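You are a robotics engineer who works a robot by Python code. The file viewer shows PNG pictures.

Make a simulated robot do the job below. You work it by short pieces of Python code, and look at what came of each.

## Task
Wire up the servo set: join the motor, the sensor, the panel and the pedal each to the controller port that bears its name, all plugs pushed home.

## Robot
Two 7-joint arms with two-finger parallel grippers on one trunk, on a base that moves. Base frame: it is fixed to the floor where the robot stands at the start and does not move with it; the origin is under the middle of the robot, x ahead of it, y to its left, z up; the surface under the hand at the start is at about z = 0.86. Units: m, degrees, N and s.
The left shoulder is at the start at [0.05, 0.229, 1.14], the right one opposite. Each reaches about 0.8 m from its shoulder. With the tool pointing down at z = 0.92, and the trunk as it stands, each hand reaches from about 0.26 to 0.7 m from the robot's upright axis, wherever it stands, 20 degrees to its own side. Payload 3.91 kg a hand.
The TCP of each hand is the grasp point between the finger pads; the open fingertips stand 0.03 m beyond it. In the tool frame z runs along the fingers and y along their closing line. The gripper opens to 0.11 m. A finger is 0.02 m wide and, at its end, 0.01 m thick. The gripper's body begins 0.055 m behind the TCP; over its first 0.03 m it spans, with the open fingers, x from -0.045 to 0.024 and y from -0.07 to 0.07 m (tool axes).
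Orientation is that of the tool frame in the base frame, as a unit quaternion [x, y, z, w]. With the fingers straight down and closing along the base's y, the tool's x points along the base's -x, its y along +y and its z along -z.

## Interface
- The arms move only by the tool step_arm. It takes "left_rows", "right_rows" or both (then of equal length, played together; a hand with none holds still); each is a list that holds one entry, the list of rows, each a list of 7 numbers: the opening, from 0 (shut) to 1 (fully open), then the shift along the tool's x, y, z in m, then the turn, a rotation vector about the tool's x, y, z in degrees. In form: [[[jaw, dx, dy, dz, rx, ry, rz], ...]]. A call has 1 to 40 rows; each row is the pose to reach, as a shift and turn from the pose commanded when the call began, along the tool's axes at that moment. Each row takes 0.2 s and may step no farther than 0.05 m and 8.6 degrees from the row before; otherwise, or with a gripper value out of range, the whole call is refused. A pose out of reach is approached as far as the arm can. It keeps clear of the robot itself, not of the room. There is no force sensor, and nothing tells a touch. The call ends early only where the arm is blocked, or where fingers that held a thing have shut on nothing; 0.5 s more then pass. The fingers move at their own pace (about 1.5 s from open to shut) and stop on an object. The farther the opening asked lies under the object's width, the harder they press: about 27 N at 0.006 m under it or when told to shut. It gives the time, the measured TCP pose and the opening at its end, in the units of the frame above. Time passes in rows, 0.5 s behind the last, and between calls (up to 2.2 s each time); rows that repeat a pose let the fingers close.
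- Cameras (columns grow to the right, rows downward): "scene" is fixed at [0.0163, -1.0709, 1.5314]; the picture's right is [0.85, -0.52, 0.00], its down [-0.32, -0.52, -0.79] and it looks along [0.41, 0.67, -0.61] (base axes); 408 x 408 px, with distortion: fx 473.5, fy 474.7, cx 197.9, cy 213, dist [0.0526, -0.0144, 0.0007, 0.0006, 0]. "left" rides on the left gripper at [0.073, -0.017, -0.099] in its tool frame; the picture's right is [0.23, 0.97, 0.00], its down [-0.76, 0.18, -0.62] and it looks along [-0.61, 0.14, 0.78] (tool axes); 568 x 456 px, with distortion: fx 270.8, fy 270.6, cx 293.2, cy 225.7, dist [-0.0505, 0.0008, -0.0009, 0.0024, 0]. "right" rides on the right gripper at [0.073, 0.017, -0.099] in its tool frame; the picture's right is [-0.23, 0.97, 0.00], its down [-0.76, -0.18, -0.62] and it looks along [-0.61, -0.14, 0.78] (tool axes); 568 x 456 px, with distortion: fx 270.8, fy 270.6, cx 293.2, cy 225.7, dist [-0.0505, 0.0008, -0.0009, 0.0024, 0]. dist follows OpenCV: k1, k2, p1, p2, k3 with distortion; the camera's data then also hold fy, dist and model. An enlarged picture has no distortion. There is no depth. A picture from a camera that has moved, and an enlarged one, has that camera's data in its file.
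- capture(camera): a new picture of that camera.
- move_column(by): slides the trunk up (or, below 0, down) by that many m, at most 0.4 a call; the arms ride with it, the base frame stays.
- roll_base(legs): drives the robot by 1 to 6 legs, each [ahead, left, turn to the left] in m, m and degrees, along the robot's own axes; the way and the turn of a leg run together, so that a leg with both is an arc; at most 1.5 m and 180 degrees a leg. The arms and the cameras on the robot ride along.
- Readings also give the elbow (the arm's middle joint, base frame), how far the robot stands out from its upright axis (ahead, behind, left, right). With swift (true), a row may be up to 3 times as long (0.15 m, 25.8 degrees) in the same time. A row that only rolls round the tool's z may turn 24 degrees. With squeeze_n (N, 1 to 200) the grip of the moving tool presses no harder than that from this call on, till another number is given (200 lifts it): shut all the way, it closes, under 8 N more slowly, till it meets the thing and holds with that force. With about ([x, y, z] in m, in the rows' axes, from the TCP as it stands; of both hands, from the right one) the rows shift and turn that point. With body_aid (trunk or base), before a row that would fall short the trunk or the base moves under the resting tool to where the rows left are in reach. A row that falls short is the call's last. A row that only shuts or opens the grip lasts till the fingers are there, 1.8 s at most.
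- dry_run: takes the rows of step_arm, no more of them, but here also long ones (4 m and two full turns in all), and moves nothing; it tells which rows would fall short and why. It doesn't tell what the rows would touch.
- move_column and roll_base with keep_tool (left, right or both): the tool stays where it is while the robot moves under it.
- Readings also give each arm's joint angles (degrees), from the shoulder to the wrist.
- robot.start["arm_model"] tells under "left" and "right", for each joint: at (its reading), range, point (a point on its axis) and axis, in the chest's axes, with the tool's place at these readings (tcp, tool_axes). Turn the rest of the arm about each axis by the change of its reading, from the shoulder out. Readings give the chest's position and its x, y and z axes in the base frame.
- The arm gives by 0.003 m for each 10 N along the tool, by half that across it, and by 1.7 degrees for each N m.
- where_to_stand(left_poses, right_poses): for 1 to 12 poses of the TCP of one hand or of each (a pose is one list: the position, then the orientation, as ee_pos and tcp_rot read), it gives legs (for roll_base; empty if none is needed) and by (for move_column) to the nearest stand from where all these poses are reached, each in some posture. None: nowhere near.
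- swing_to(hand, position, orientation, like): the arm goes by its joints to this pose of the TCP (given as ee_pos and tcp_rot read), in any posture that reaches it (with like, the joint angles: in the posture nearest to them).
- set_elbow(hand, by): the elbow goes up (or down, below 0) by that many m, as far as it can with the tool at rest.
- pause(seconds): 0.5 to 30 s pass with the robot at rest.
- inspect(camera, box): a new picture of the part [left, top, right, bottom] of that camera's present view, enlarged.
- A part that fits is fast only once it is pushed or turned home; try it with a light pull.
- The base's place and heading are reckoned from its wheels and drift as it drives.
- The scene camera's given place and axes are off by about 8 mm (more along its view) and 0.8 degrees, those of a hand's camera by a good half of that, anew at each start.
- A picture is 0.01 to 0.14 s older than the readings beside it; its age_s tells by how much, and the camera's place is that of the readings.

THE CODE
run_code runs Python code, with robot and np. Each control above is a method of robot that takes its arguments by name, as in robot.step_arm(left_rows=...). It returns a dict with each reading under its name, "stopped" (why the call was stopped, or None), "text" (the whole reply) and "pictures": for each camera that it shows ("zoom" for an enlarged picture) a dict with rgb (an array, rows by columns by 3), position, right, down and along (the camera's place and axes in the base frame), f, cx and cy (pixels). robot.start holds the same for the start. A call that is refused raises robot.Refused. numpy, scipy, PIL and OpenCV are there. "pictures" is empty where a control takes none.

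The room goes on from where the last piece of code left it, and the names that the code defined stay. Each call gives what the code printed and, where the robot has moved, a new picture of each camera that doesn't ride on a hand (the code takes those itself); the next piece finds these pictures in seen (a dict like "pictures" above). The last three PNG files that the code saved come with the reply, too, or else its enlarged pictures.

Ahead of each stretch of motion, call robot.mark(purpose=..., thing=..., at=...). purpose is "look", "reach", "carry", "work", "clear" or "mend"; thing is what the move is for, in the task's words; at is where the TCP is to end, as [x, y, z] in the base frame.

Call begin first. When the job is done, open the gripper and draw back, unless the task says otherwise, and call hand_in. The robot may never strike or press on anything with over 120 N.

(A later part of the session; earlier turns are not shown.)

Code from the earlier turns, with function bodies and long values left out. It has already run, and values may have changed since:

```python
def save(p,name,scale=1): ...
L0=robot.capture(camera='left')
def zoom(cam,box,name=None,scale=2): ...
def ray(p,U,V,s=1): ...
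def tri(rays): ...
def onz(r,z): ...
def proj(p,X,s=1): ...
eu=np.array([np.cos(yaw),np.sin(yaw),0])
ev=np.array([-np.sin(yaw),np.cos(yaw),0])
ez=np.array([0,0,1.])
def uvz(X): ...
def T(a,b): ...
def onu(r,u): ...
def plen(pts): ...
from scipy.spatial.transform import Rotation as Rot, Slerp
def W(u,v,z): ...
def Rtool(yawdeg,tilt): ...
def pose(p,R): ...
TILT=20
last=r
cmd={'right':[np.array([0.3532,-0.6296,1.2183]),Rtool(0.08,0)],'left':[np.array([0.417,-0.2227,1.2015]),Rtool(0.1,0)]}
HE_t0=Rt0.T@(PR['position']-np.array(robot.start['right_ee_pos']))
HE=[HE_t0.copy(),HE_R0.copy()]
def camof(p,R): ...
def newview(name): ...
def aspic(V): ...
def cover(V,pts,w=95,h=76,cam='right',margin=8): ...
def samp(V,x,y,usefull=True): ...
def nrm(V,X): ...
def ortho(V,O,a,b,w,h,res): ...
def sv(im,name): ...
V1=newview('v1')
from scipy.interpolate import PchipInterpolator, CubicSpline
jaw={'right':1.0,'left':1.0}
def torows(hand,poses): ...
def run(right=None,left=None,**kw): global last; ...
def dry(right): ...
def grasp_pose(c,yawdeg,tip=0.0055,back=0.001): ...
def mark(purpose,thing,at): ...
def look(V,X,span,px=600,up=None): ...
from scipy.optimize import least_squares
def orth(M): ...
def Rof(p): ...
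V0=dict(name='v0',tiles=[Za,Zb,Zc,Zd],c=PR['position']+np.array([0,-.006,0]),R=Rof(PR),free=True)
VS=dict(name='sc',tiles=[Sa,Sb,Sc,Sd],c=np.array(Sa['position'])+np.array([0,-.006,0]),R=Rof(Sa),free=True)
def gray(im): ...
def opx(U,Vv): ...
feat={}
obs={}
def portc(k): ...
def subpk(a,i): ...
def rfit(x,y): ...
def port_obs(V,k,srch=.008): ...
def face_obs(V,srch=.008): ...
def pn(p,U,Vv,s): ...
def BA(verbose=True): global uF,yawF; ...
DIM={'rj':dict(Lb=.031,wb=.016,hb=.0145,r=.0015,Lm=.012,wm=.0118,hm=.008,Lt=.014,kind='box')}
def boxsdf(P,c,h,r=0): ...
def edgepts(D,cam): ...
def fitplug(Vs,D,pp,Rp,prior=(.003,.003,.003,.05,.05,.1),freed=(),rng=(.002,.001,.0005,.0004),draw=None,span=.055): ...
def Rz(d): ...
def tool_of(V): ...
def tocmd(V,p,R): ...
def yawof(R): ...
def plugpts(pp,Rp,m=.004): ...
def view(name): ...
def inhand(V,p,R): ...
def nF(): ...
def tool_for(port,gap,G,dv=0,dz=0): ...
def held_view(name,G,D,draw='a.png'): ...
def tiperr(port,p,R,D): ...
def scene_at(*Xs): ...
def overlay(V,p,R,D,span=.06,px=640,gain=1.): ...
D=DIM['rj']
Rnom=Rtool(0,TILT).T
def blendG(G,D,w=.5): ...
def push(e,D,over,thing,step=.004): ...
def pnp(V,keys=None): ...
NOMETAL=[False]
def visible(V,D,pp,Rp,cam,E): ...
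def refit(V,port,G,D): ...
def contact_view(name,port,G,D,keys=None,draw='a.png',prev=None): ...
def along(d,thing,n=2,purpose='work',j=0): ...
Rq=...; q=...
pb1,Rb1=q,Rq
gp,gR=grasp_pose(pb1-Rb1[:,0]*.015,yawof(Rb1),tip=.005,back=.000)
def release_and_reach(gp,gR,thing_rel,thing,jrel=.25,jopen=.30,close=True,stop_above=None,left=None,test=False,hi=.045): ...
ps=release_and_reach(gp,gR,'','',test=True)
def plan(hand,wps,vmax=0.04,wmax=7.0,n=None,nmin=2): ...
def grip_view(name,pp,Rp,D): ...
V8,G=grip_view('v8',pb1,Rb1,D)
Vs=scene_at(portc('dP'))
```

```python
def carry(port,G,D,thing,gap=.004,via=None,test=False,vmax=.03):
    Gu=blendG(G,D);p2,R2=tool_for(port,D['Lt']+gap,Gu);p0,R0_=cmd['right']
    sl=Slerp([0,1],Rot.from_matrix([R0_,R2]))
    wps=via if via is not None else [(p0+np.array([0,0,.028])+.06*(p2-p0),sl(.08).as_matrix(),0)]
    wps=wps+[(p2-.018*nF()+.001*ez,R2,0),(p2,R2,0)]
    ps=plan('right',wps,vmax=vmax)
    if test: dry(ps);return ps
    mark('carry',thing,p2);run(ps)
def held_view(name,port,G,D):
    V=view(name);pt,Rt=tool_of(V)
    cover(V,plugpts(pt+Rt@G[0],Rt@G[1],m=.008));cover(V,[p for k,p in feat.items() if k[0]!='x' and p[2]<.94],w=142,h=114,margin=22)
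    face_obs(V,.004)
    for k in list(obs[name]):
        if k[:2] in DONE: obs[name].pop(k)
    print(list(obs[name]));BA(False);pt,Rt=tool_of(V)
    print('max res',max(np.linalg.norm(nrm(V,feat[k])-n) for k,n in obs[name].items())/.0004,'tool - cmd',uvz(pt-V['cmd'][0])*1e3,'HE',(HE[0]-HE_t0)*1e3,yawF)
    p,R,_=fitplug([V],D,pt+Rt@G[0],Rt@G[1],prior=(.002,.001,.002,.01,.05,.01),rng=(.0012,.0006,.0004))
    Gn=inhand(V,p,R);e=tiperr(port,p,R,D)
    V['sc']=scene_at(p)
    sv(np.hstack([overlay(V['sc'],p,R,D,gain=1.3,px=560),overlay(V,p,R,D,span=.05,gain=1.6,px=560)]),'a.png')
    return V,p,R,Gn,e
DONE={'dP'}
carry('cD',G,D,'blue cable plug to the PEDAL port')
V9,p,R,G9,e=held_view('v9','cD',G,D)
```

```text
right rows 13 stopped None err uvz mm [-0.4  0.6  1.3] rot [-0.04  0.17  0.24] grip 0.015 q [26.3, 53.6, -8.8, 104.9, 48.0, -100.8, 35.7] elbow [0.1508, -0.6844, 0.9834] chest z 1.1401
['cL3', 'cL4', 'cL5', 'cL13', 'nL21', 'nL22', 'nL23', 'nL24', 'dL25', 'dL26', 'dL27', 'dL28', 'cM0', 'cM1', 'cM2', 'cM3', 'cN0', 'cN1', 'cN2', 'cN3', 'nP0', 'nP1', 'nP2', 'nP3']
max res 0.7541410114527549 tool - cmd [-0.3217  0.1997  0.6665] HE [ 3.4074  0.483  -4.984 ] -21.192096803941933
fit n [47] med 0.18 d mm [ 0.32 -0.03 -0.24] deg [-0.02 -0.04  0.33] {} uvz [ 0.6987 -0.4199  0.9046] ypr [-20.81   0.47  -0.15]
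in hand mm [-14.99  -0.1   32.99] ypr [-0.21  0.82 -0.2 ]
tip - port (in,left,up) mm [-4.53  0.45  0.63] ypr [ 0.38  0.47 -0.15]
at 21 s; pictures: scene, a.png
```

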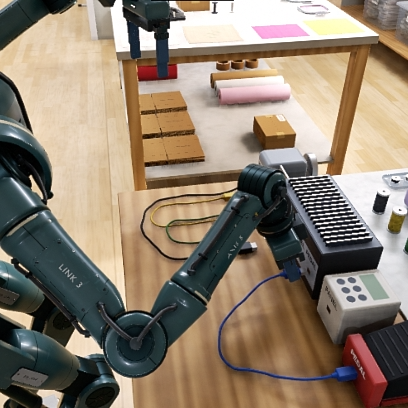

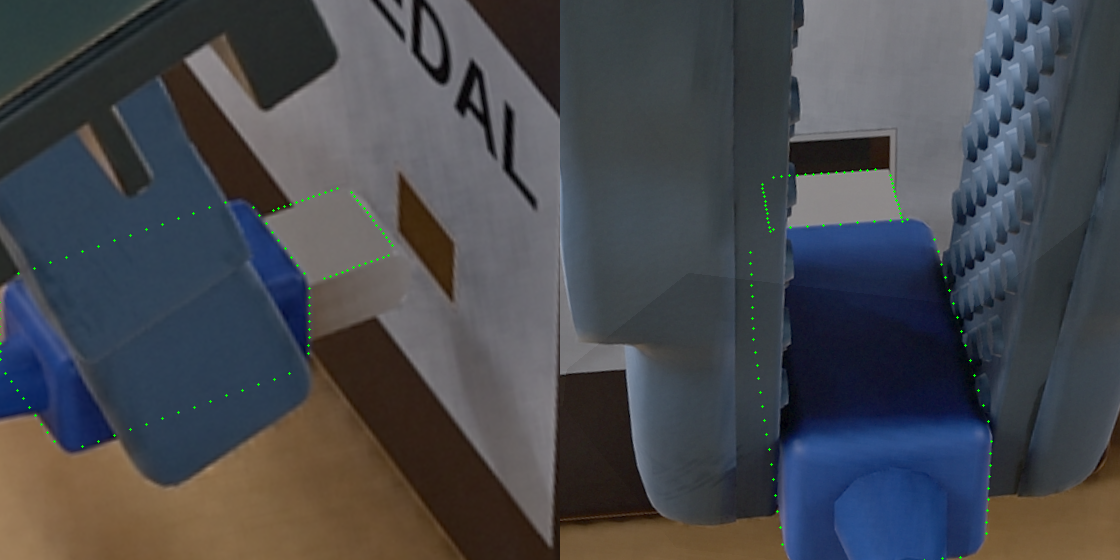

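```python
push(e,D,.003,'blue cable plug into the PEDAL port')
V10,p,R,_=contact_view('v10','cD',G9,D,draw=None)
if ((p-portc('cD'))@nF())>-.001:
    along(-.0048,'light pull on the blue plug in the PEDAL port')
    V11,p,R,_=contact_view('v11','cD',G9,D,prev=V10)
```

```text
right rows 6 stopped None err uvz mm [-2.1  0.6  1.5] rot [-0.22  0.5   0.23] grip 0.015 q [30.6, 52.0, -11.4, 99.6, 46.9, -100.5, 33.2] elbow [0.1637, -0.6808, 0.9817] chest z 1.14
pnp 27 rms 0.46 rot [-0.02  0.25  0.09]
tool - cmd [-3.3829  0.4791  0.8015]
fit n [23] med 0.11 d mm [ 0.24 -0.05  0.06] deg [ 0.   -0.92  0.01] {} uvz [ 0.7162 -0.4202  0.904 ] ypr [-20.79   0.06  -0.27]
in hand mm [-15.23  -0.15  33.02] ypr [-0.19 -0.1  -0.2 ]
body front - port (in,left,up) mm [-0.05  0.09  0.07] if no slip [-0.29  0.14  0.02]
right rows 2 stopped None err uvz mm [2.5 0.5 1.1] rot [ 0.   -0.05  0.24] grip 0.015 q [29.7, 52.3, -10.9, 100.5, 46.8, -99.9, 33.5] elbow [0.1661, -0.6814, 0.9819] chest z 1.1414
pnp 27 rms 0.42 rot [-0.1   0.08  0.05]
tool - cmd [1.7577 0.4725 0.4994]
fit n [23] med 0.17 d mm [ 0.32 -0.09 -0.32] deg [ 0.02 -0.29 -0.04] {} uvz [ 0.7169 -0.4202  0.9035] ypr [-20.87   0.15  -0.19]
in hand mm [-15.17  -0.2   33.4 ] ypr [-0.25  0.53 -0.18]
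body front - port (in,left,up) mm [ 0.61  0.06 -0.37] if no slip [ 0.29  0.15 -0.05]
at 23 s; pictures: scene, a.png
```

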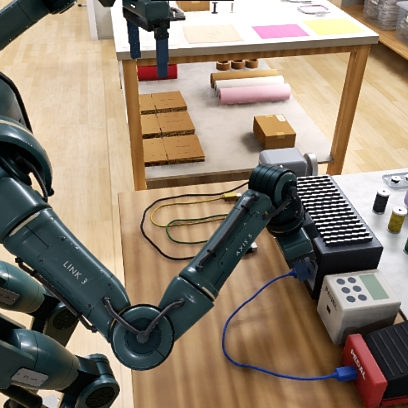

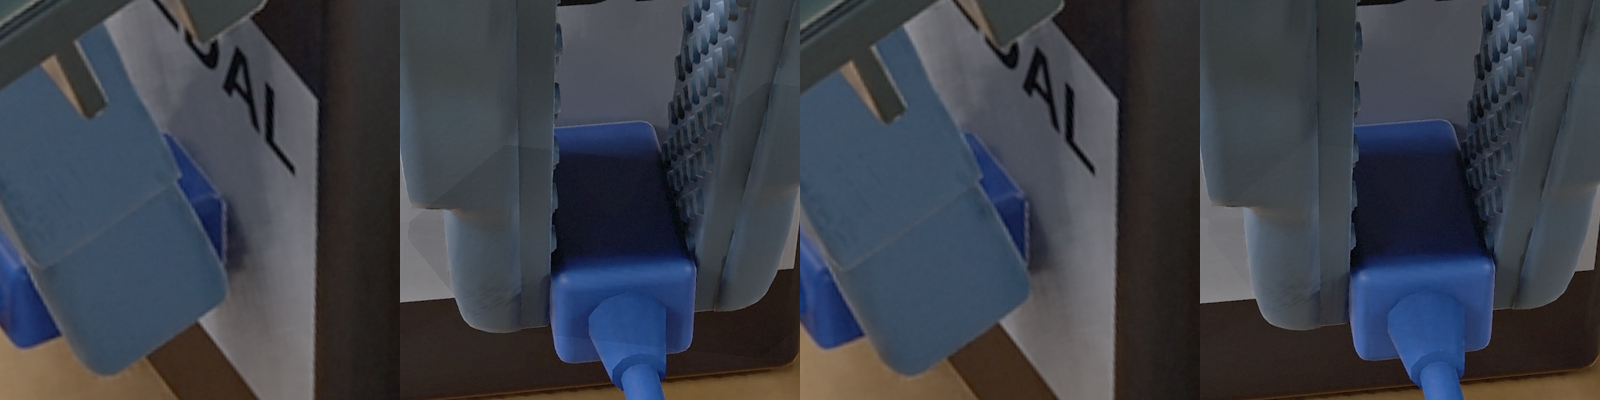

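```python
DONE.add('cD')
DIM['mo']=dict(Lb=.030,wb=.022,hb=.015,r=.0016,Lm=.0115,wm=.016,hm=.009,Lt=.012,kind='box')
pk,Rk,Dk=fitplug([V1,V0,VS],DIM['mo'],W(.644,-.299,.8666),Rz(-21),freed=('Lb','wb','hb','Lm','wm','hm'),rng=(.003,.002,.001,.0006,.0005),draw='a.png')
DIM['se']=dict(Lb=.030,wb=.013,hb=.013,r=.0016,Lm=.013,wm=.0035,hm=.0035,Lt=.014,kind='pin')
pg,Rg,Dg=fitplug([V1,V0,VS],DIM['se'],W(.605,-.261,.8656),Rz(-21),freed=('Lb','wb','hb','wm'),rng=(.003,.002,.001,.0006,.0005),draw='b.png')
print((feat['xg']-pg)@Rg)
py1,Ry1,_=fitplug([V0,VS],D,W(.661,-.191,.8658),Rz(-21),rng=(.003,.002,.001,.0006))
py2,Ry2,_=fitplug([V1,V0,VS],D,W(.656,-.116,.8658),Rz(-21),freed=('Lb','wb','hb','Lm','wm','hm'),rng=(.003,.002,.001,.0006),draw='c.png')
```

```text
fit n [96, 97, 93] med 0.15 d mm [-1.8   1.72 -0.36] deg [-1.42  0.2   3.28] {'Lb': np.float64(29.55), 'wb': np.float64(21.47), 'hb': np.float64(15.22), 'Lm': np.float64(11.98), 'wm': np.float64(15.78), 'hm': np.float64(8.6)} uvz [ 0.6422 -0.2973  0.8662] ypr [-17.72   0.24  -1.41]
fit n [73, 77, 74] med 0.34 d mm [ 0.65  1.05 -0.72] deg [2.35 0.31 2.06] {'Lb': np.float64(29.83), 'wb': np.float64(12.57), 'hb': np.float64(13.48), 'wm': np.float64(0.0)} uvz [ 0.6056 -0.2599  0.8649] ypr [-18.94   0.27   2.36]
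[ 0.0137 -0.0011  0.0004]
fit n [94, 90] med 0.11 d mm [-3.66  1.15 -0.2 ] deg [0.19 1.33 0.82] {} uvz [ 0.6573 -0.1899  0.8656] ypr [-20.18   1.33   0.2 ]
fit n [91, 94, 88] med 0.13 d mm [0.24 0.72 0.31] deg [-0.09  0.36  0.84] {'Lb': np.float64(29.78), 'wb': np.float64(15.77), 'hb': np.float64(13.72), 'Lm': np.float64(11.09), 'wm': np.float64(11.89), 'hm': np.float64(7.92)} uvz [ 0.6562 -0.1153  0.8661] ypr [-20.16   0.36  -0.09]
at 23 s; pictures: a.png, b.png, c.png
```

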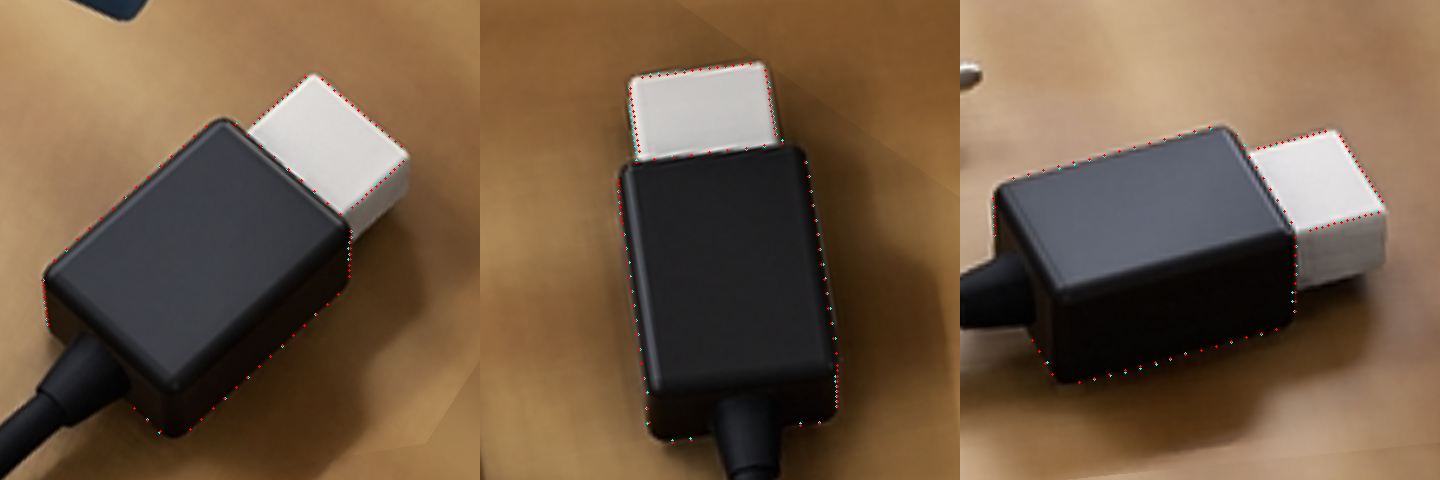

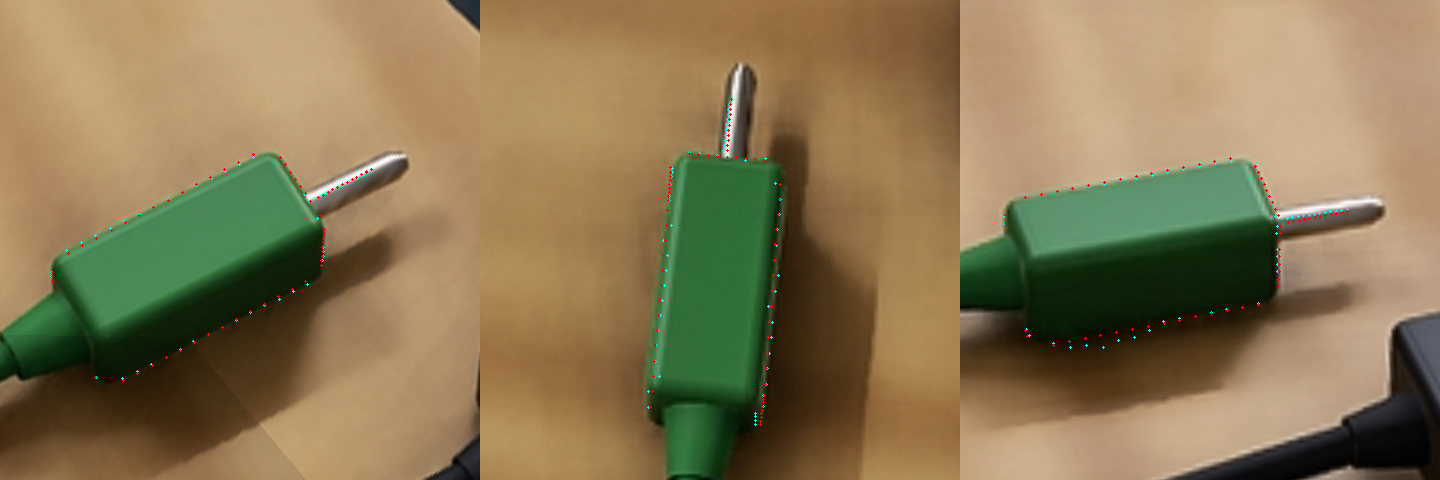

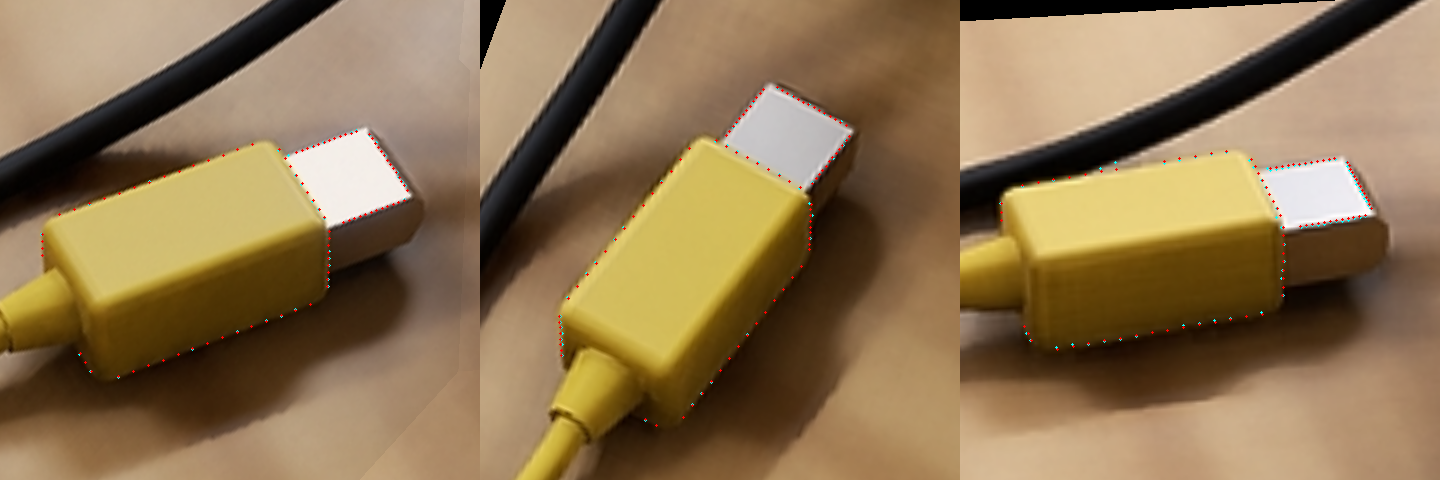

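```python
Dk.update(Lb=.030,wb=.0218,hb=.015,wm=.0158,hm=.0088,Lm=.012,Lt=.0122);DIM['mo']=Dk
gp,gR=grasp_pose(pk-Rk[:,0]*.015,yawof(Rk),tip=.0055,back=.000)
release_and_reach(gp,gR,'blue plug in the PEDAL port',"motor's plug",jopen=.31)
V12,G=grip_view('v12',pk,Rk,Dk)
```

```text
right rows 1 stopped None err uvz mm [-0.3  0.3 -0.2] rot [-0.07 -0.29  0.23] grip 0.0279 q [29.3, 52.4, -10.7, 100.9, 46.8, -99.7, 33.8] elbow [0.1615, -0.6819, 0.9812] chest z 1.1414
right rows 10 stopped None err uvz mm [-0.8  0.1  1.1] rot [ 0.13 -0.25  0.1 ] grip 0.0207 q [38.4, 52.1, -38.7, 114.8, 47.4, -97.0, 59.3] elbow [0.1892, -0.6758, 0.9953] chest z 1.1418
expected [-14.66   0.    33.59]
fit n [56] med 0.17 d mm [ 0.12 -0.29 -1.26] deg [-0.3   0.4  -0.08] {} uvz [ 0.6423 -0.2975  0.865 ] ypr [-17.81   0.4   -0.3 ]
in hand mm [-14.34  -0.19  34.81] ypr [-0.09  0.4  -0.3 ]
at 27 s; pictures: scene, a.png
```

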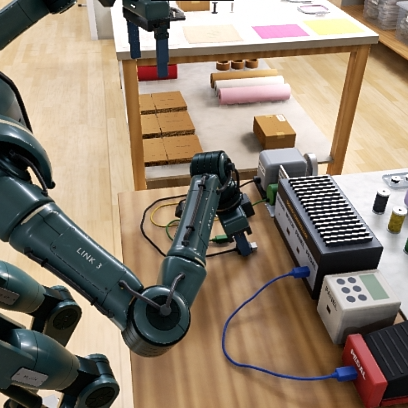

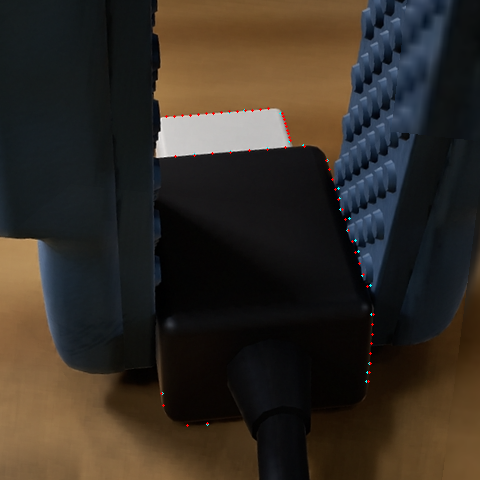

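```python
G=(G[0]+np.array([0,0,-.0005]),G[1])
carry('cM',G,Dk,"motor's plug to the MOTOR port",vmax=.02)
V13,p,R,G13,e=held_view('v13','cM',G,Dk)
def joint(V,port,p,R,D,freed=()):
    p,R,Dn=fitplug([V,V['sc']],D,p,R,prior=(.002,.001,.002,.01,.03,.01),freed=freed,rng=(.001,.0006,.0004),draw='b.png')
    return p,R,inhand(V,p,R),tiperr(port,p,R,D),Dn
p,R,G13,e,_=joint(V13,'cM',p,R,Dk)
```

```text
right rows 5 stopped None err uvz mm [-1.1 -1.   0.9] rot [ 0.07 -0.03  0.24] grip 0.0207 q [47.6, 48.2, -37.7, 102.7, 48.7, -100.0, 53.4] elbow [0.2204, -0.6603, 1.0062] chest z 1.1418
['cL0', 'cL1', 'cL2', 'cL5', 'cL10', 'cL11', 'cL12', 'cL13', 'cL14', 'nL21', 'nL22', 'nL23', 'nL24', 'cS', 'cN0', 'cN1', 'cN2', 'cN3', 'nP0', 'nP1', 'nP2', 'nP3']
max res 0.7557372079348237 tool - cmd [-0.0236 -0.453   0.5154] HE [ 3.4423  0.4796 -4.6828] -21.15671101863971
fit n [57] med 0.17 d mm [ 1.31 -0.07 -1.3 ] deg [0.36 0.02 0.1 ] {} uvz [ 0.7013 -0.305   0.9032] ypr [-20.98   0.14   0.28]
in hand mm [-15.12  -0.27  35.99] ypr [0.01 0.42 0.06]
tip - port (in,left,up) mm [-2.74 -0.71 -0.43] ypr [0.18 0.14 0.28]
fit n [56, 70] med 0.26 d mm [-1.07  0.2   0.73] deg [-0.18  0.14 -0.13] {} uvz [ 0.7003 -0.3048  0.9039] ypr [-21.11   0.28   0.1 ]
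in hand mm [-14.37  -0.07  34.93] ypr [-0.12  0.56 -0.11]
tip - port (in,left,up) mm [-3.81 -0.54  0.27] ypr [0.05 0.28 0.1 ]
at 28 s; pictures: scene, a.png, b.png
```

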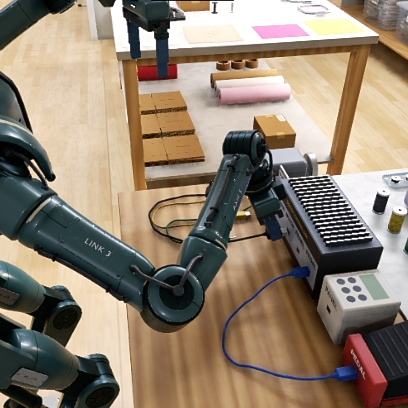

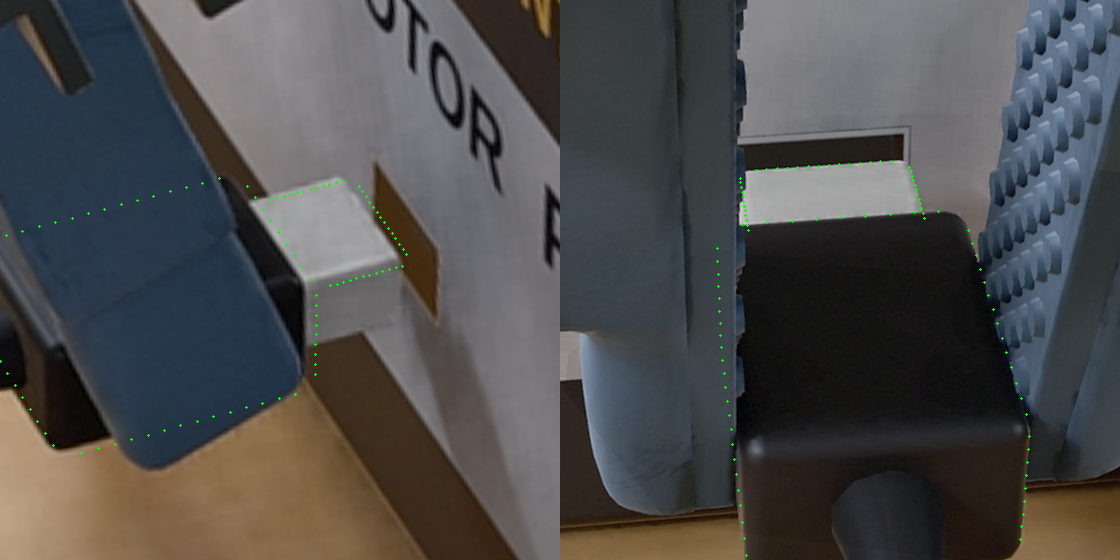

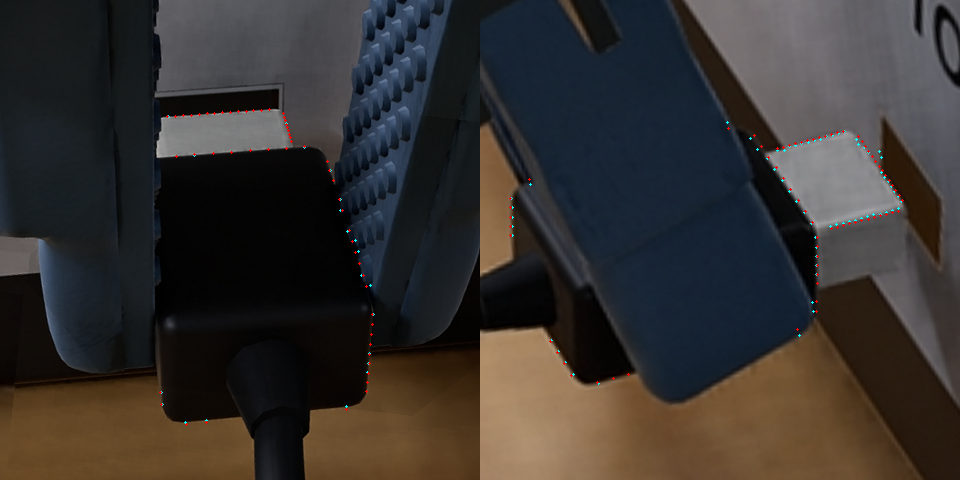

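```python
push(np.array([-.004,-.00055,.00035]),Dk,.0032,"motor's plug into the MOTOR port")
V14,p,R,_=contact_view('v14','cM',G13,Dk)
if ((p-portc('cM'))@nF())>-.001:
    along(-.005,"light pull on the motor's plug")
    V15,p,R,_=contact_view('v15','cM',G13,Dk,prev=V14)
```

```text
right rows 6 stopped None err uvz mm [-4.2 -0.   0.6] rot [-0.17  0.52  0.33] grip 0.0207 q [49.6, 46.5, -38.2, 97.8, 48.4, -99.4, 50.6] elbow [0.2285, -0.6539, 1.0096] chest z 1.1406
pnp 23 rms 0.45 rot [0.09 0.09 0.01]
tool - cmd [-3.1641 -0.5455  0.5843]
fit n [33] med 0.31 d mm [-0.25  0.06 -0.25] deg [ 0.03  2.54 -0.03] {} uvz [ 0.716  -0.3043  0.9032] ypr [-21.06   3.33   0.05]
in hand mm [-14.04  -0.01  35.08] ypr [-0.15  3.09 -0.09]
body front - port (in,left,up) mm [-0.26 -0.03 -0.43] if no slip [-0.   -0.09 -0.18]
right rows 2 stopped None err uvz mm [0.7 0.  0.3] rot [ 0.   -0.15  0.11] grip 0.0207 q [49.2, 46.8, -38.1, 98.6, 48.0, -99.1, 51.1] elbow [0.23, -0.6551, 1.0067] chest z 1.1408
pnp 23 rms 0.4 rot [0.03 0.07 0.09]
tool - cmd [ 1.9125 -0.5083  0.3178]
fit n [32] med 0.28 d mm [-0.28  0.06 -0.25] deg [ 0.04  2.7  -0.03] {} uvz [ 0.7163 -0.3043  0.9031] ypr [-21.13   3.02   0.1 ]
in hand mm [-14.02  -0.01  35.07] ypr [-0.15  3.25 -0.08]
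body front - port (in,left,up) mm [ 0.02 -0.01 -0.49] if no slip [ 0.3  -0.07 -0.24]
at 30 s; pictures: scene, a.png
```

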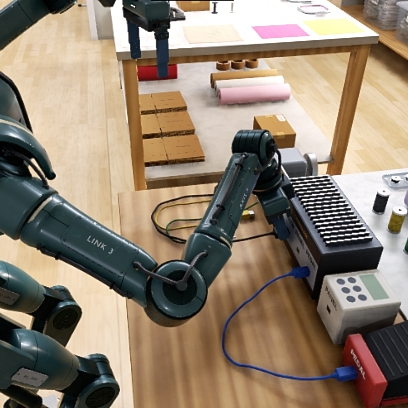

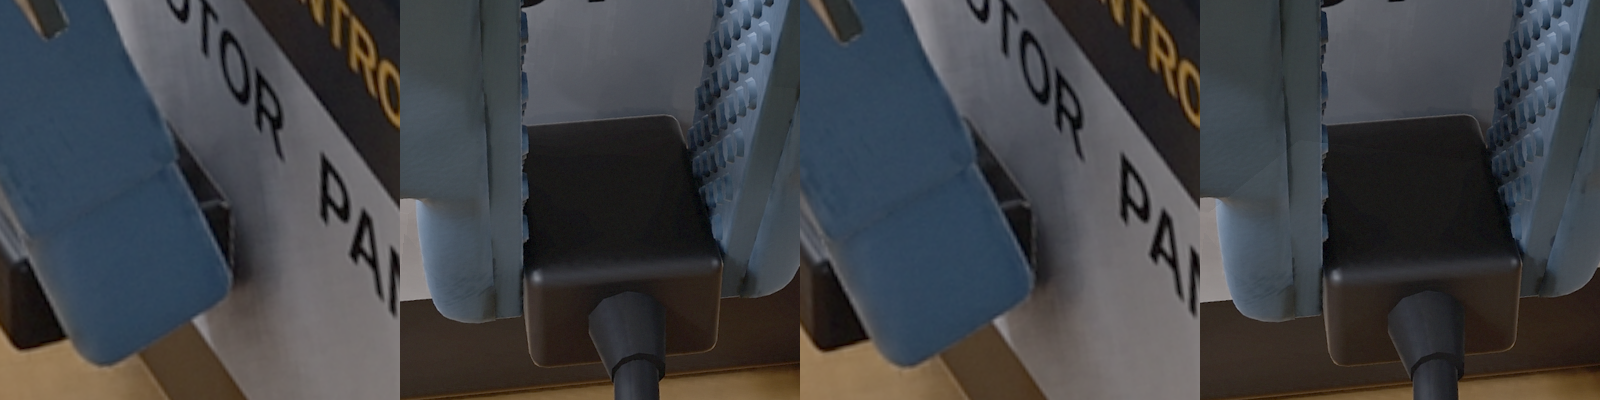

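```python
DONE.add('cM')
zoom('scene',[145,175,235,265],'a.png',2)
L1=robot.capture(camera='left')['pictures']['left'];save(L1,'l.png',1.5)
print(last['text'])
```

```text
time: 30.3
left_ee_pos: [0.4171, -0.2226, 1.2014]
left_tcp_rot: [-0.002, 1.0, 0.0, 0.0]
left_grip_width: 0.1101
left_joint angles: [114.8, 7.3, -76.0, 75.6, -68.8, 111.5, -104.4]
left_elbow: [0.3306, 0.0418, 1.2752]
right_ee_pos: [0.5332, -0.5328, 0.9311]
right_tcp_rot: [0.18, 0.968, -0.031, 0.174]
right_grip_width: 0.0207
right_joint angles: [49.2, 46.8, -38.1, 98.6, 48.0, -99.1, 51.1]
right_elbow: [0.23, -0.6551, 1.0067]
right joints allow a turn about the tool's z of: [150.0, -230.0]
trunk travel left (down, up): [-0.36, 0.143]
robot x, y, heading: [-0.0016, -0.2063, 0.3]
stands out: [0.559, 0.295, 0.315, 0.521]
chest position: [0.0009, -0.2082, 1.1408]
chest axes: [[1.0, 0.0012, -0.0002], [-0.0012, 1.0, 0.0001], [0.0002, -0.0001, 1.0]]
at 30 s; pictures: a.png, l.png
```

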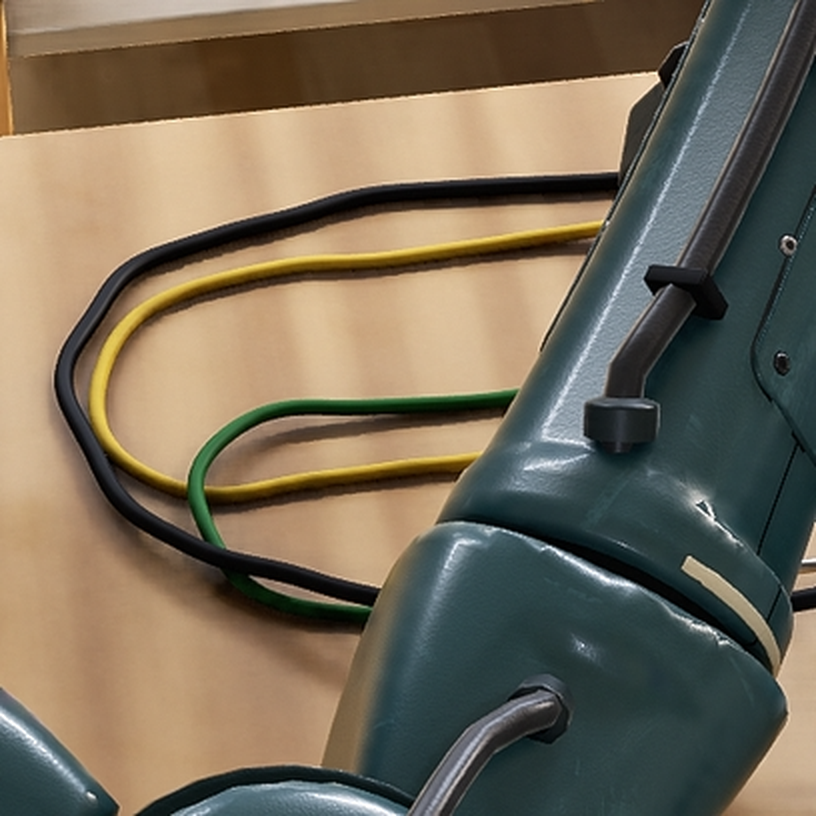

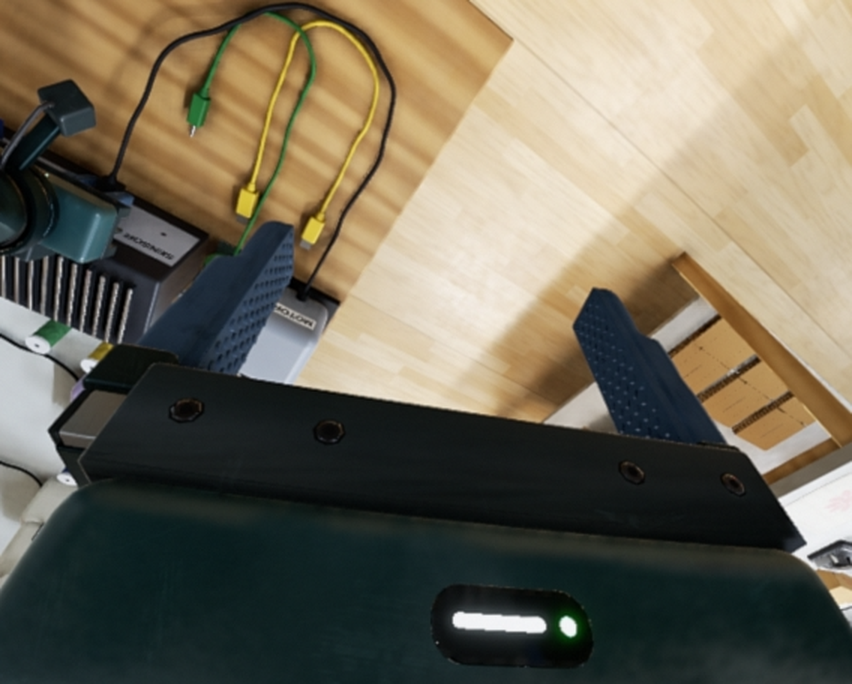

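```python
Rn=Rtool(-21.2,TILT)
lp=[pose(W(.58,-.26,.893),Rn),pose(W(.695,-.247,.932),Rn),pose(W(.64,.07,.98),Rtool(10,TILT))]
rp=[pose(W(.632,-.19,.893),Rn),pose(W(.632,-.115,.893),Rn),pose(W(.695,-.362,.932),Rn),pose(W(.695,-.513,.932),Rn)]
print(robot.where_to_stand(left_poses=lp,right_poses=rp)['text'])
P=robot.start['pictures']['scene'];print(proj(P,W(.43,-.69,.86)),proj(P,W(.43,-.69,.93)))
NOMETAL[0]=True
pg,Rg,Dg=fitplug([V1,V0,VS],DIM['se'],W(.6056,-.2605,.8656),Rz(-19),prior=(.003,.003,.003,.01,.02,.1),freed=('Lb','wb','hb'),rng=(.0015,.001,.0006,.0005),draw='b.png');NOMETAL[0]=False
print((feat['xg']-pg)@Rg)
```

```text
legs: [[0.0, -0.15, 0.0]]
by: 0.0
[177.739  468.1511] [176.3474 441.7869]
fit n [49, 55, 50] med 0.19 d mm [-0.05  0.29 -0.76] deg [ 0.31 -0.02 -1.43] {'Lb': np.float64(29.74), 'wb': np.float64(12.51), 'hb': np.float64(13.28)} uvz [ 0.6055 -0.2602  0.8648] ypr [-20.43  -0.02   0.31]
[ 0.0138 -0.0001 -0.    ]
at 30 s; pictures: scene, b.png
```

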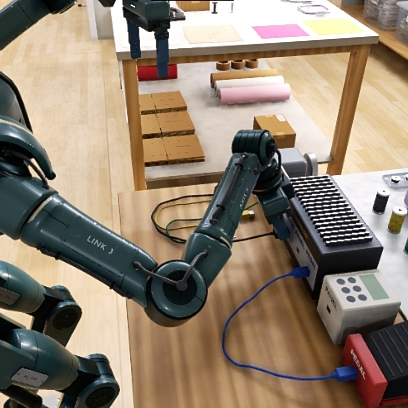

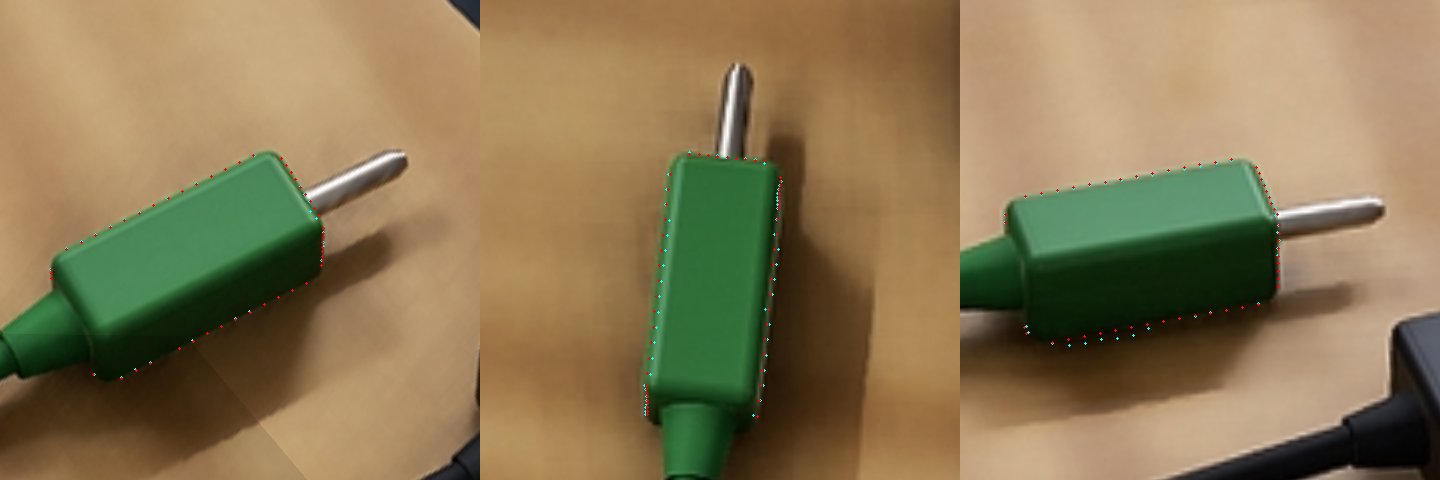

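```python
p0,R0_=cmd['right'];up=W(.645,-.304,1.01)
mark('clear',"motor's plug",up)
run([(p0,R0_,.30)])
run(plan('right',[(p0+W(-.016,0,.034),R0_,.30),(up,R0_,.30)],vmax=.035))
before=last;cmd_before={h:[a.copy() for a in cmd[h]] for h in cmd}
mark('reach',"sensor's plug",W(.55,-.24,1.2))
last=robot.roll_base(legs=[[0.028,-0.042,-21.0]]);print(last['text'])
L1=robot.capture(camera='left')['pictures']['left'];save(L1,'l.png',1.5)
save(robot.capture(camera='right')['pictures']['right'],'r.png',1.5)
print(uvz(np.array(last['left_ee_pos'])),uvz(np.array(last['right_ee_pos'])))
```

```text
right rows 1 stopped None err uvz mm [-0.6  0.2  0.8] rot [ 0.02 -0.28  0.09] grip 0.0328 q [49.1, 46.9, -38.1, 98.9, 47.9, -99.1, 51.3] elbow [0.2272, -0.6555, 1.0079] chest z 1.1408
right rows 3 stopped None err uvz mm [ 0.  -2.1 -1.2] rot [ 0.02 -0.17 -0.02] grip 0.0328 q [61.4, 53.7, -43.8, 109.3, 61.1, -107.0, 60.6] elbow [0.2281, -0.6789, 1.0573] chest z 1.1386
time: 33.9
left_ee_pos: [0.407, -0.4136, 1.2018]
left_tcp_rot: [0.177, 0.984, 0.0, 0.001]
left_grip_width: 0.1101
left_joint angles: [115.0, 7.2, -75.9, 75.5, -68.7, 111.6, -104.5]
left_elbow: [0.4138, -0.1365, 1.2755]
right_ee_pos: [0.3726, -0.7167, 1.0097]
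right_tcp_rot: [0.349, 0.921, -0.059, 0.164]
right_grip_width: 0.0328
right_joint angles: [61.4, 53.6, -43.8, 109.2, 61.1, -107.0, 60.6]
right_elbow: [0.0685, -0.7755, 1.0586]
trunk travel left (down, up): [-0.359, 0.144]
robot x, y, heading: [0.017, -0.2521, -20.5]
stands out: [0.517, 0.295, 0.314, 0.545]
chest position: [0.0214, -0.2543, 1.139]
chest axes: [[0.9374, -0.3482, 0.0], [0.3482, 0.9374, 0.0003], [-0.0001, -0.0003, 1.0]]
[ 0.529  -0.2384  1.2018] [ 0.6066 -0.5335  1.0097]
at 34 s; pictures: scene, l.png, r.png
```

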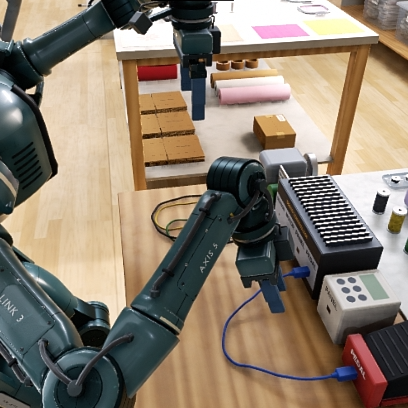

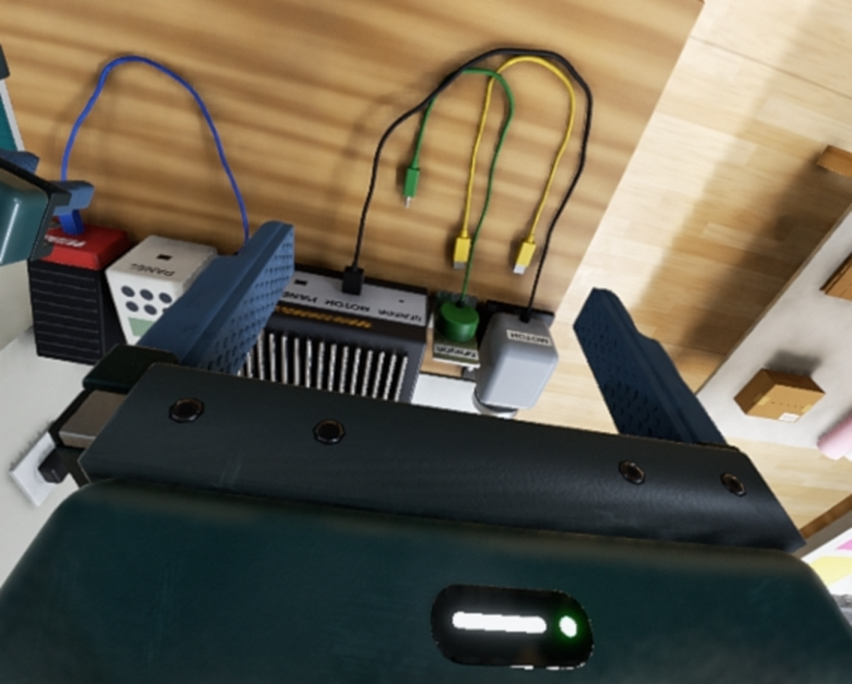

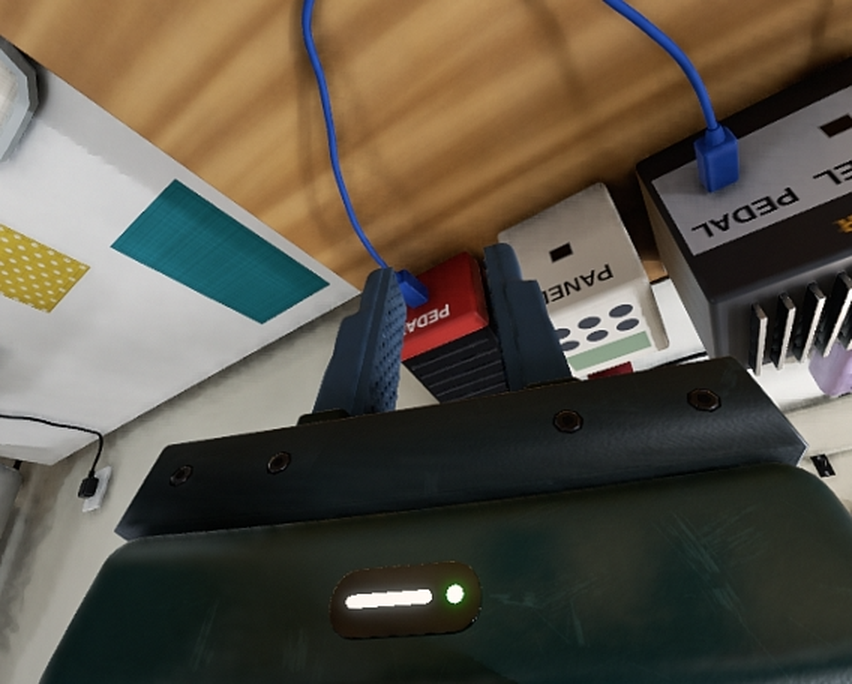

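```python
PL=L0['pictures']['left'];Rt0=Rot.from_quat(robot.start['left_tcp_rot']).as_matrix()
HEL0=[Rt0.T@(PL['position']-np.array(robot.start['left_ee_pos'])),orth(Rt0.T@Rof(PL))];print(HEL0[0])
HEL0[0]=np.array([.073,-.017,-.099])
HEs={'right':HE,'left':[a.copy() for a in HEL0]}
ODO=[np.eye(3),np.zeros(3)]   # reading -> map
def reading(h): return [ODO[0]@np.array(last[h+'_ee_pos'])+ODO[1],ODO[0]@Rot.from_quat(last[h+'_tcp_rot']).as_matrix()]
def camof(p,R,h='right'): return p+R@HEs[h][0],R@HEs[h][1]
def tool_of(V): E=HEs[V.get('hand','right')];Rt=V['R']@E[1].T;return V['c']-Rt@E[0],Rt
def view(name,h='right'):
    P=robot.capture(camera=h)['pictures'][h]
    V=dict(name=name,hand=h,full=P,tiles=[],cmd=[a.copy() for a in cmd[h]],read=reading(h),grip=last[h+'_grip_width'])
    V['c'],V['R']=camof(*V['cmd'],h);return V
def locate(V,srch=.005,w=142,h=114,zmax=.94,sig=(.003,.004)):
    cover(V,[p for k,p in feat.items() if k[0]!='x' and p[2]<zmax],w=w,h=h,margin=22 if w>100 else 10,cam=V['hand'])
    face_obs(V,srch);o=obs.pop(V['name']);o={k:n for k,n in o.items() if k[:2] not in DONE};V['obs']=o
    ks=list(o);c0,R0_=V['c'].copy(),V['R'].copy();F=np.array([feat[k] for k in ks]);n=np.array([o[k] for k in ks])
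    def res(x):
        q=(F-c0-x[:3])@(Rot.from_rotvec(x[3:]).as_matrix()@R0_);return np.r_[((q[:,:2]/q[:,2:]-n)/.0004).ravel(),x[:3]/sig[0],x[3:]/sig[1]]
    s=least_squares(res,np.zeros(6),x_scale=.001,loss='soft_l1');V['c']=c0+s.x[:3];V['R']=Rot.from_rotvec(s.x[3:]).as_matrix()@R0_
    pt,Rt=tool_of(V)
    print('pnp',len(ks),[k for k in ks if k[1]!='L' and k[-1] in '0S'],'rms',round(float(np.sqrt(np.mean(s.fun[:-6]**2))),2),'max',round(float(abs(s.fun[:-6]).max()),1),'tool-cmd mm',np.round(uvz(pt-V['cmd'][0])*1e3,2),'deg',np.round(uvz(Rot.from_matrix(Rt@V['cmd'][1].T).as_rotvec(degrees=True)),2))
for h in cmd: cmd[h]=reading(h)
V16=view('v16');locate(V16,srch=.012,zmax=.98,sig=(.01,.02))
pt,Rt=tool_of(V16)
dyaw=Rot.from_matrix(Rt@cmd_before['right'][1].T).as_rotvec(degrees=True);print(dyaw)
Rb=Rz(dyaw[2]-.05);tb=pt-Rb@cmd_before['right'][0];tb[2]=0
for h in cmd:
    new=[Rb@cmd_before[h][0]+tb,Rb@cmd_before[h][1]];print(h,uvz(new[0]-cmd[h][0])*1e3,Rot.from_matrix(new[1]@cmd[h][1].T).as_rotvec(degrees=True));cmd[h]=new
```

```text
[ 0.0726 -0.0158 -0.0983]
pnp 19 ['cN0', 'nP0'] rms 0.4 max 0.9 tool-cmd mm [-6.73 -4.87 -1.39] deg [-0.08 -0.35 -0.92]
[  0.0817  -0.3162 -21.2213]
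right [-6.7256 -4.8728  0.3   ] [-0.2224  0.024  -0.9734]
left [-3.238  -5.8333 -0.3   ] [ 0.0211  0.1127 -0.7769]
at 34 s; pictures: 203_zoom.png, 204_zoom.png, 205_zoom.png
```

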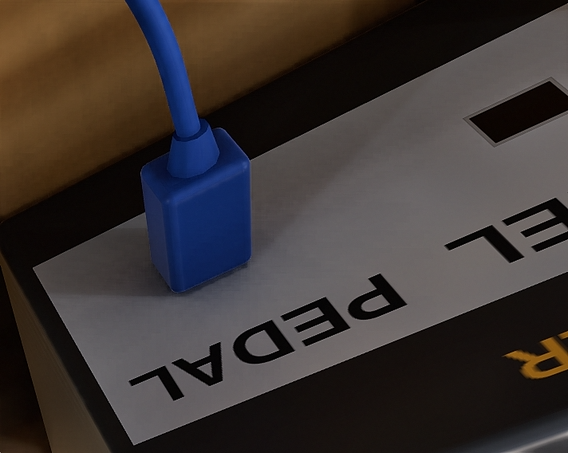

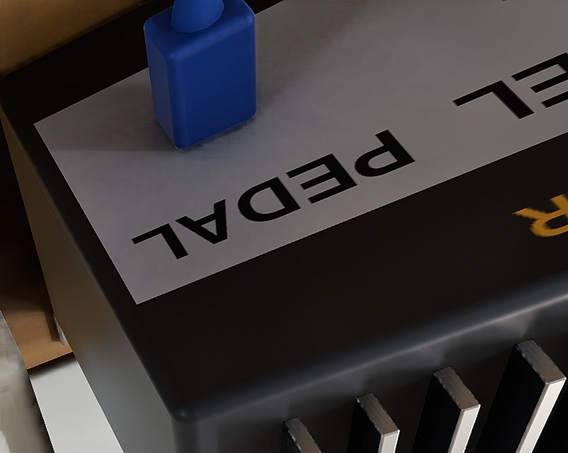

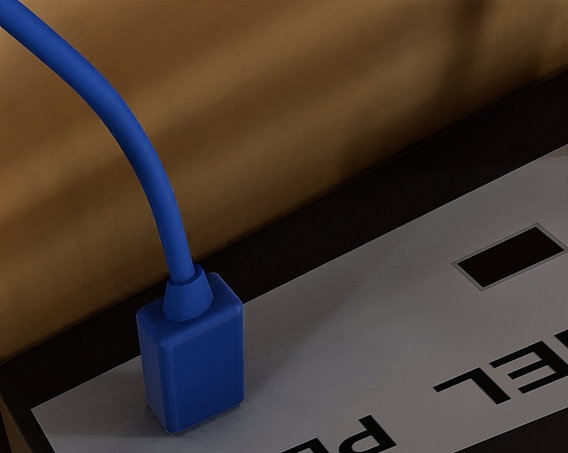

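```python
ODO[0]=Rz(-.85);ODO[1]=np.mean([cmd[h][0]-ODO[0]@np.array(last[h+'_ee_pos']) for h in cmd],axis=0)
V17=view('v17','left');locate(V17,srch=.012,w=95,h=76,zmax=.98,sig=(.005,.01))
cover(V17,plugpts(pg,Rg,.008)+plugpts(py1,Ry1)+plugpts(py2,Ry2),cam='left')
cover(V17,[W(u,v,.865) for u in np.arange(.42,.72,.02) for v in np.arange(-.32,-.06,.02)],w=190,h=152,cam='left')
flat=(.01,.01,.0002,.01,.01,.3)
a1,_,_=fitplug([V17],D,py1,Ry1,prior=flat);a2,_,_=fitplug([V17],D,py2,Ry2,prior=flat)
Dg.update(Lb=.030,wb=.0128,hb=.013)
NOMETAL[0]=True;pg2,Rg2,_=fitplug([V17],Dg,pg+.0003*ez,Rg,prior=flat,rng=(.003,.002,.001,.0006));NOMETAL[0]=False
sv(ortho(V17,W(.57,-.2,.865),-ev,-eu,900,900,.00036)[0],'a.png')
print((V17['c']-cmd['left'][0])@cmd['left'][1]-HEL0[0],Rot.from_matrix(HEL0[1].T@cmd['left'][1].T@V17['R']).as_rotvec(degrees=True))
```

```text
pnp 31 ['cS', 'cN0', 'nP0'] rms 0.32 max 0.8 tool-cmd mm [ 0.91 -1.21  1.18] deg [ 0.29  0.15 -0.05]
fit n [57] med 0.31 d mm [0.01 0.87 0.  ] deg [0.42 0.02 3.78] {} uvz [ 0.6573 -0.189   0.8656] ypr [-16.4    1.33   0.71]
fit n [95] med 0.13 d mm [-0.16  0.16 -0.04] deg [0.27 1.61 0.43] {} uvz [ 0.6561 -0.1151  0.8661] ypr [-19.73   1.97   0.19]
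fit n [55] med 0.31 d mm [ 0.    0.78 -0.02] deg [-0.03 -0.03  1.68] {} uvz [ 0.6055 -0.2594  0.8651] ypr [-18.75  -0.05   0.28]
[-0.0012 -0.0016 -0.0013] [0.0824 0.215  0.2309]
at 34 s; pictures: a.png
```

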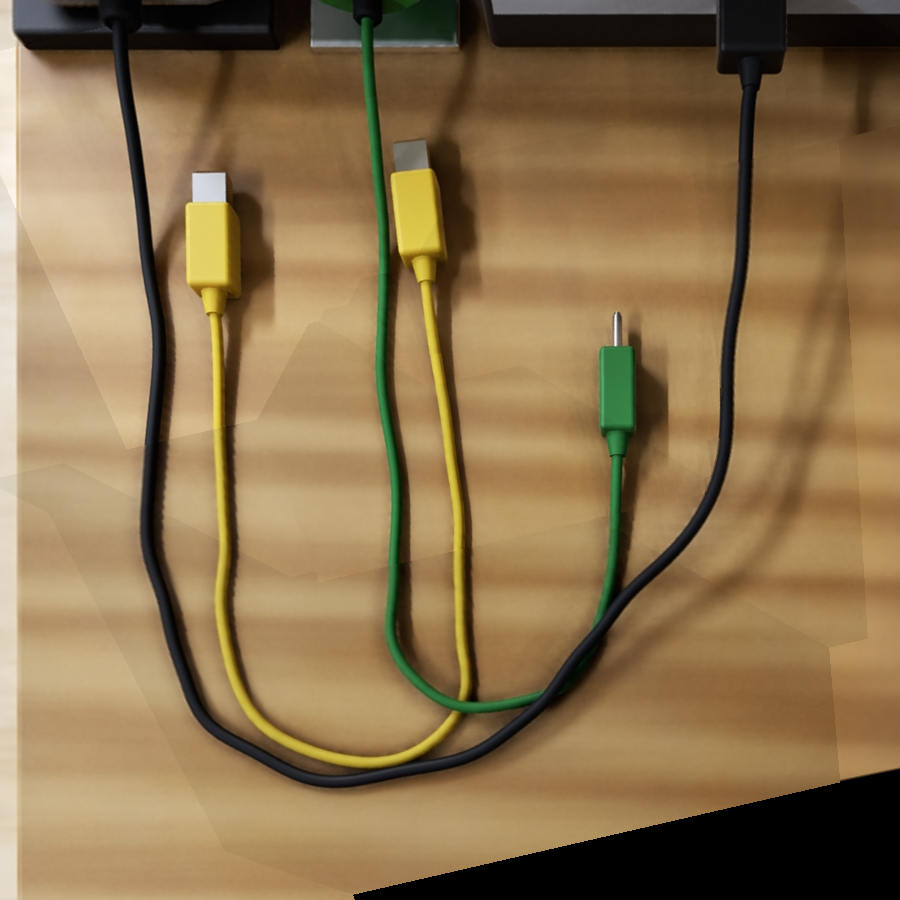

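```python
HEs['left']=[HEL0[0]+np.array([-.0008,-.001,-.0009]),HEL0[1]@Rot.from_rotvec([.07,.18,.2],degrees=True).as_matrix()]
NOMETAL[0]=True;pg2,Rg2,_=fitplug([V17],Dg,pg+.0003*ez,Rg,prior=flat,freed=('wb',),rng=(.001,.0006,.0005),draw='a.png');NOMETAL[0]=False
py1,Ry1,_=fitplug([V17],D,W(.668,-.187,.8657),Rz(-16.5),prior=flat,rng=(.003,.002,.001,.0006))
gp,gR=grasp_pose(pg2-Rg2[:,0]*.015,yawof(Rg2),tip=.005,back=0)
lps=plan('left',[(gp-.06*gR[:,2],gR,.26),(gp,gR,.25)],vmax=.04)
hold=(W(.68,.11,1.0),Rtool(25,TILT),0)
def dryl(ps): print(robot.dry_run(left_rows=[torows('left',ps)])['text'])
dryl(lps+[(W(.61,-.22,1.0),gR,0),(W(.62,-.08,1.04),Rtool(0,TILT),0),hold,(W(.62,-.08,1.04),Rtool(0,TILT),0),(W(.65,-.247,.94),Rn,0),(W(.697,-.247,.93),Rn,0)])
print(len(lps),[round(a[2],2) for a in lps],[round(a[0][2],3) for a in lps])
```

```text
fit n [52] med 0.2 d mm [-0.01  0.55 -0.  ] deg [-0.34 -0.    0.34] {'wb': np.float64(11.96)} uvz [ 0.6055 -0.2597  0.8651] ypr [-20.09  -0.02  -0.03]
fit n [93] med 0.11 d mm [-0.62 -0.37 -0.02] deg [0.15 0.8  2.  ] {} uvz [ 0.6674 -0.1874  0.8657] ypr [-14.5    0.8    0.16]
every row is in reach
10 [0.96, 0.83, 0.68, 0.53, 0.41, 0.31, 0.26, 0.25, 0.25, 0.25] [np.float64(1.19), np.float64(1.157), np.float64(1.113), np.float64(1.07), np.float64(1.029), np.float64(0.99), np.float64(0.954), np.float64(0.92), np.float64(0.899), np.float64(0.892)]
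at 34 s; pictures: scene, a.png
```

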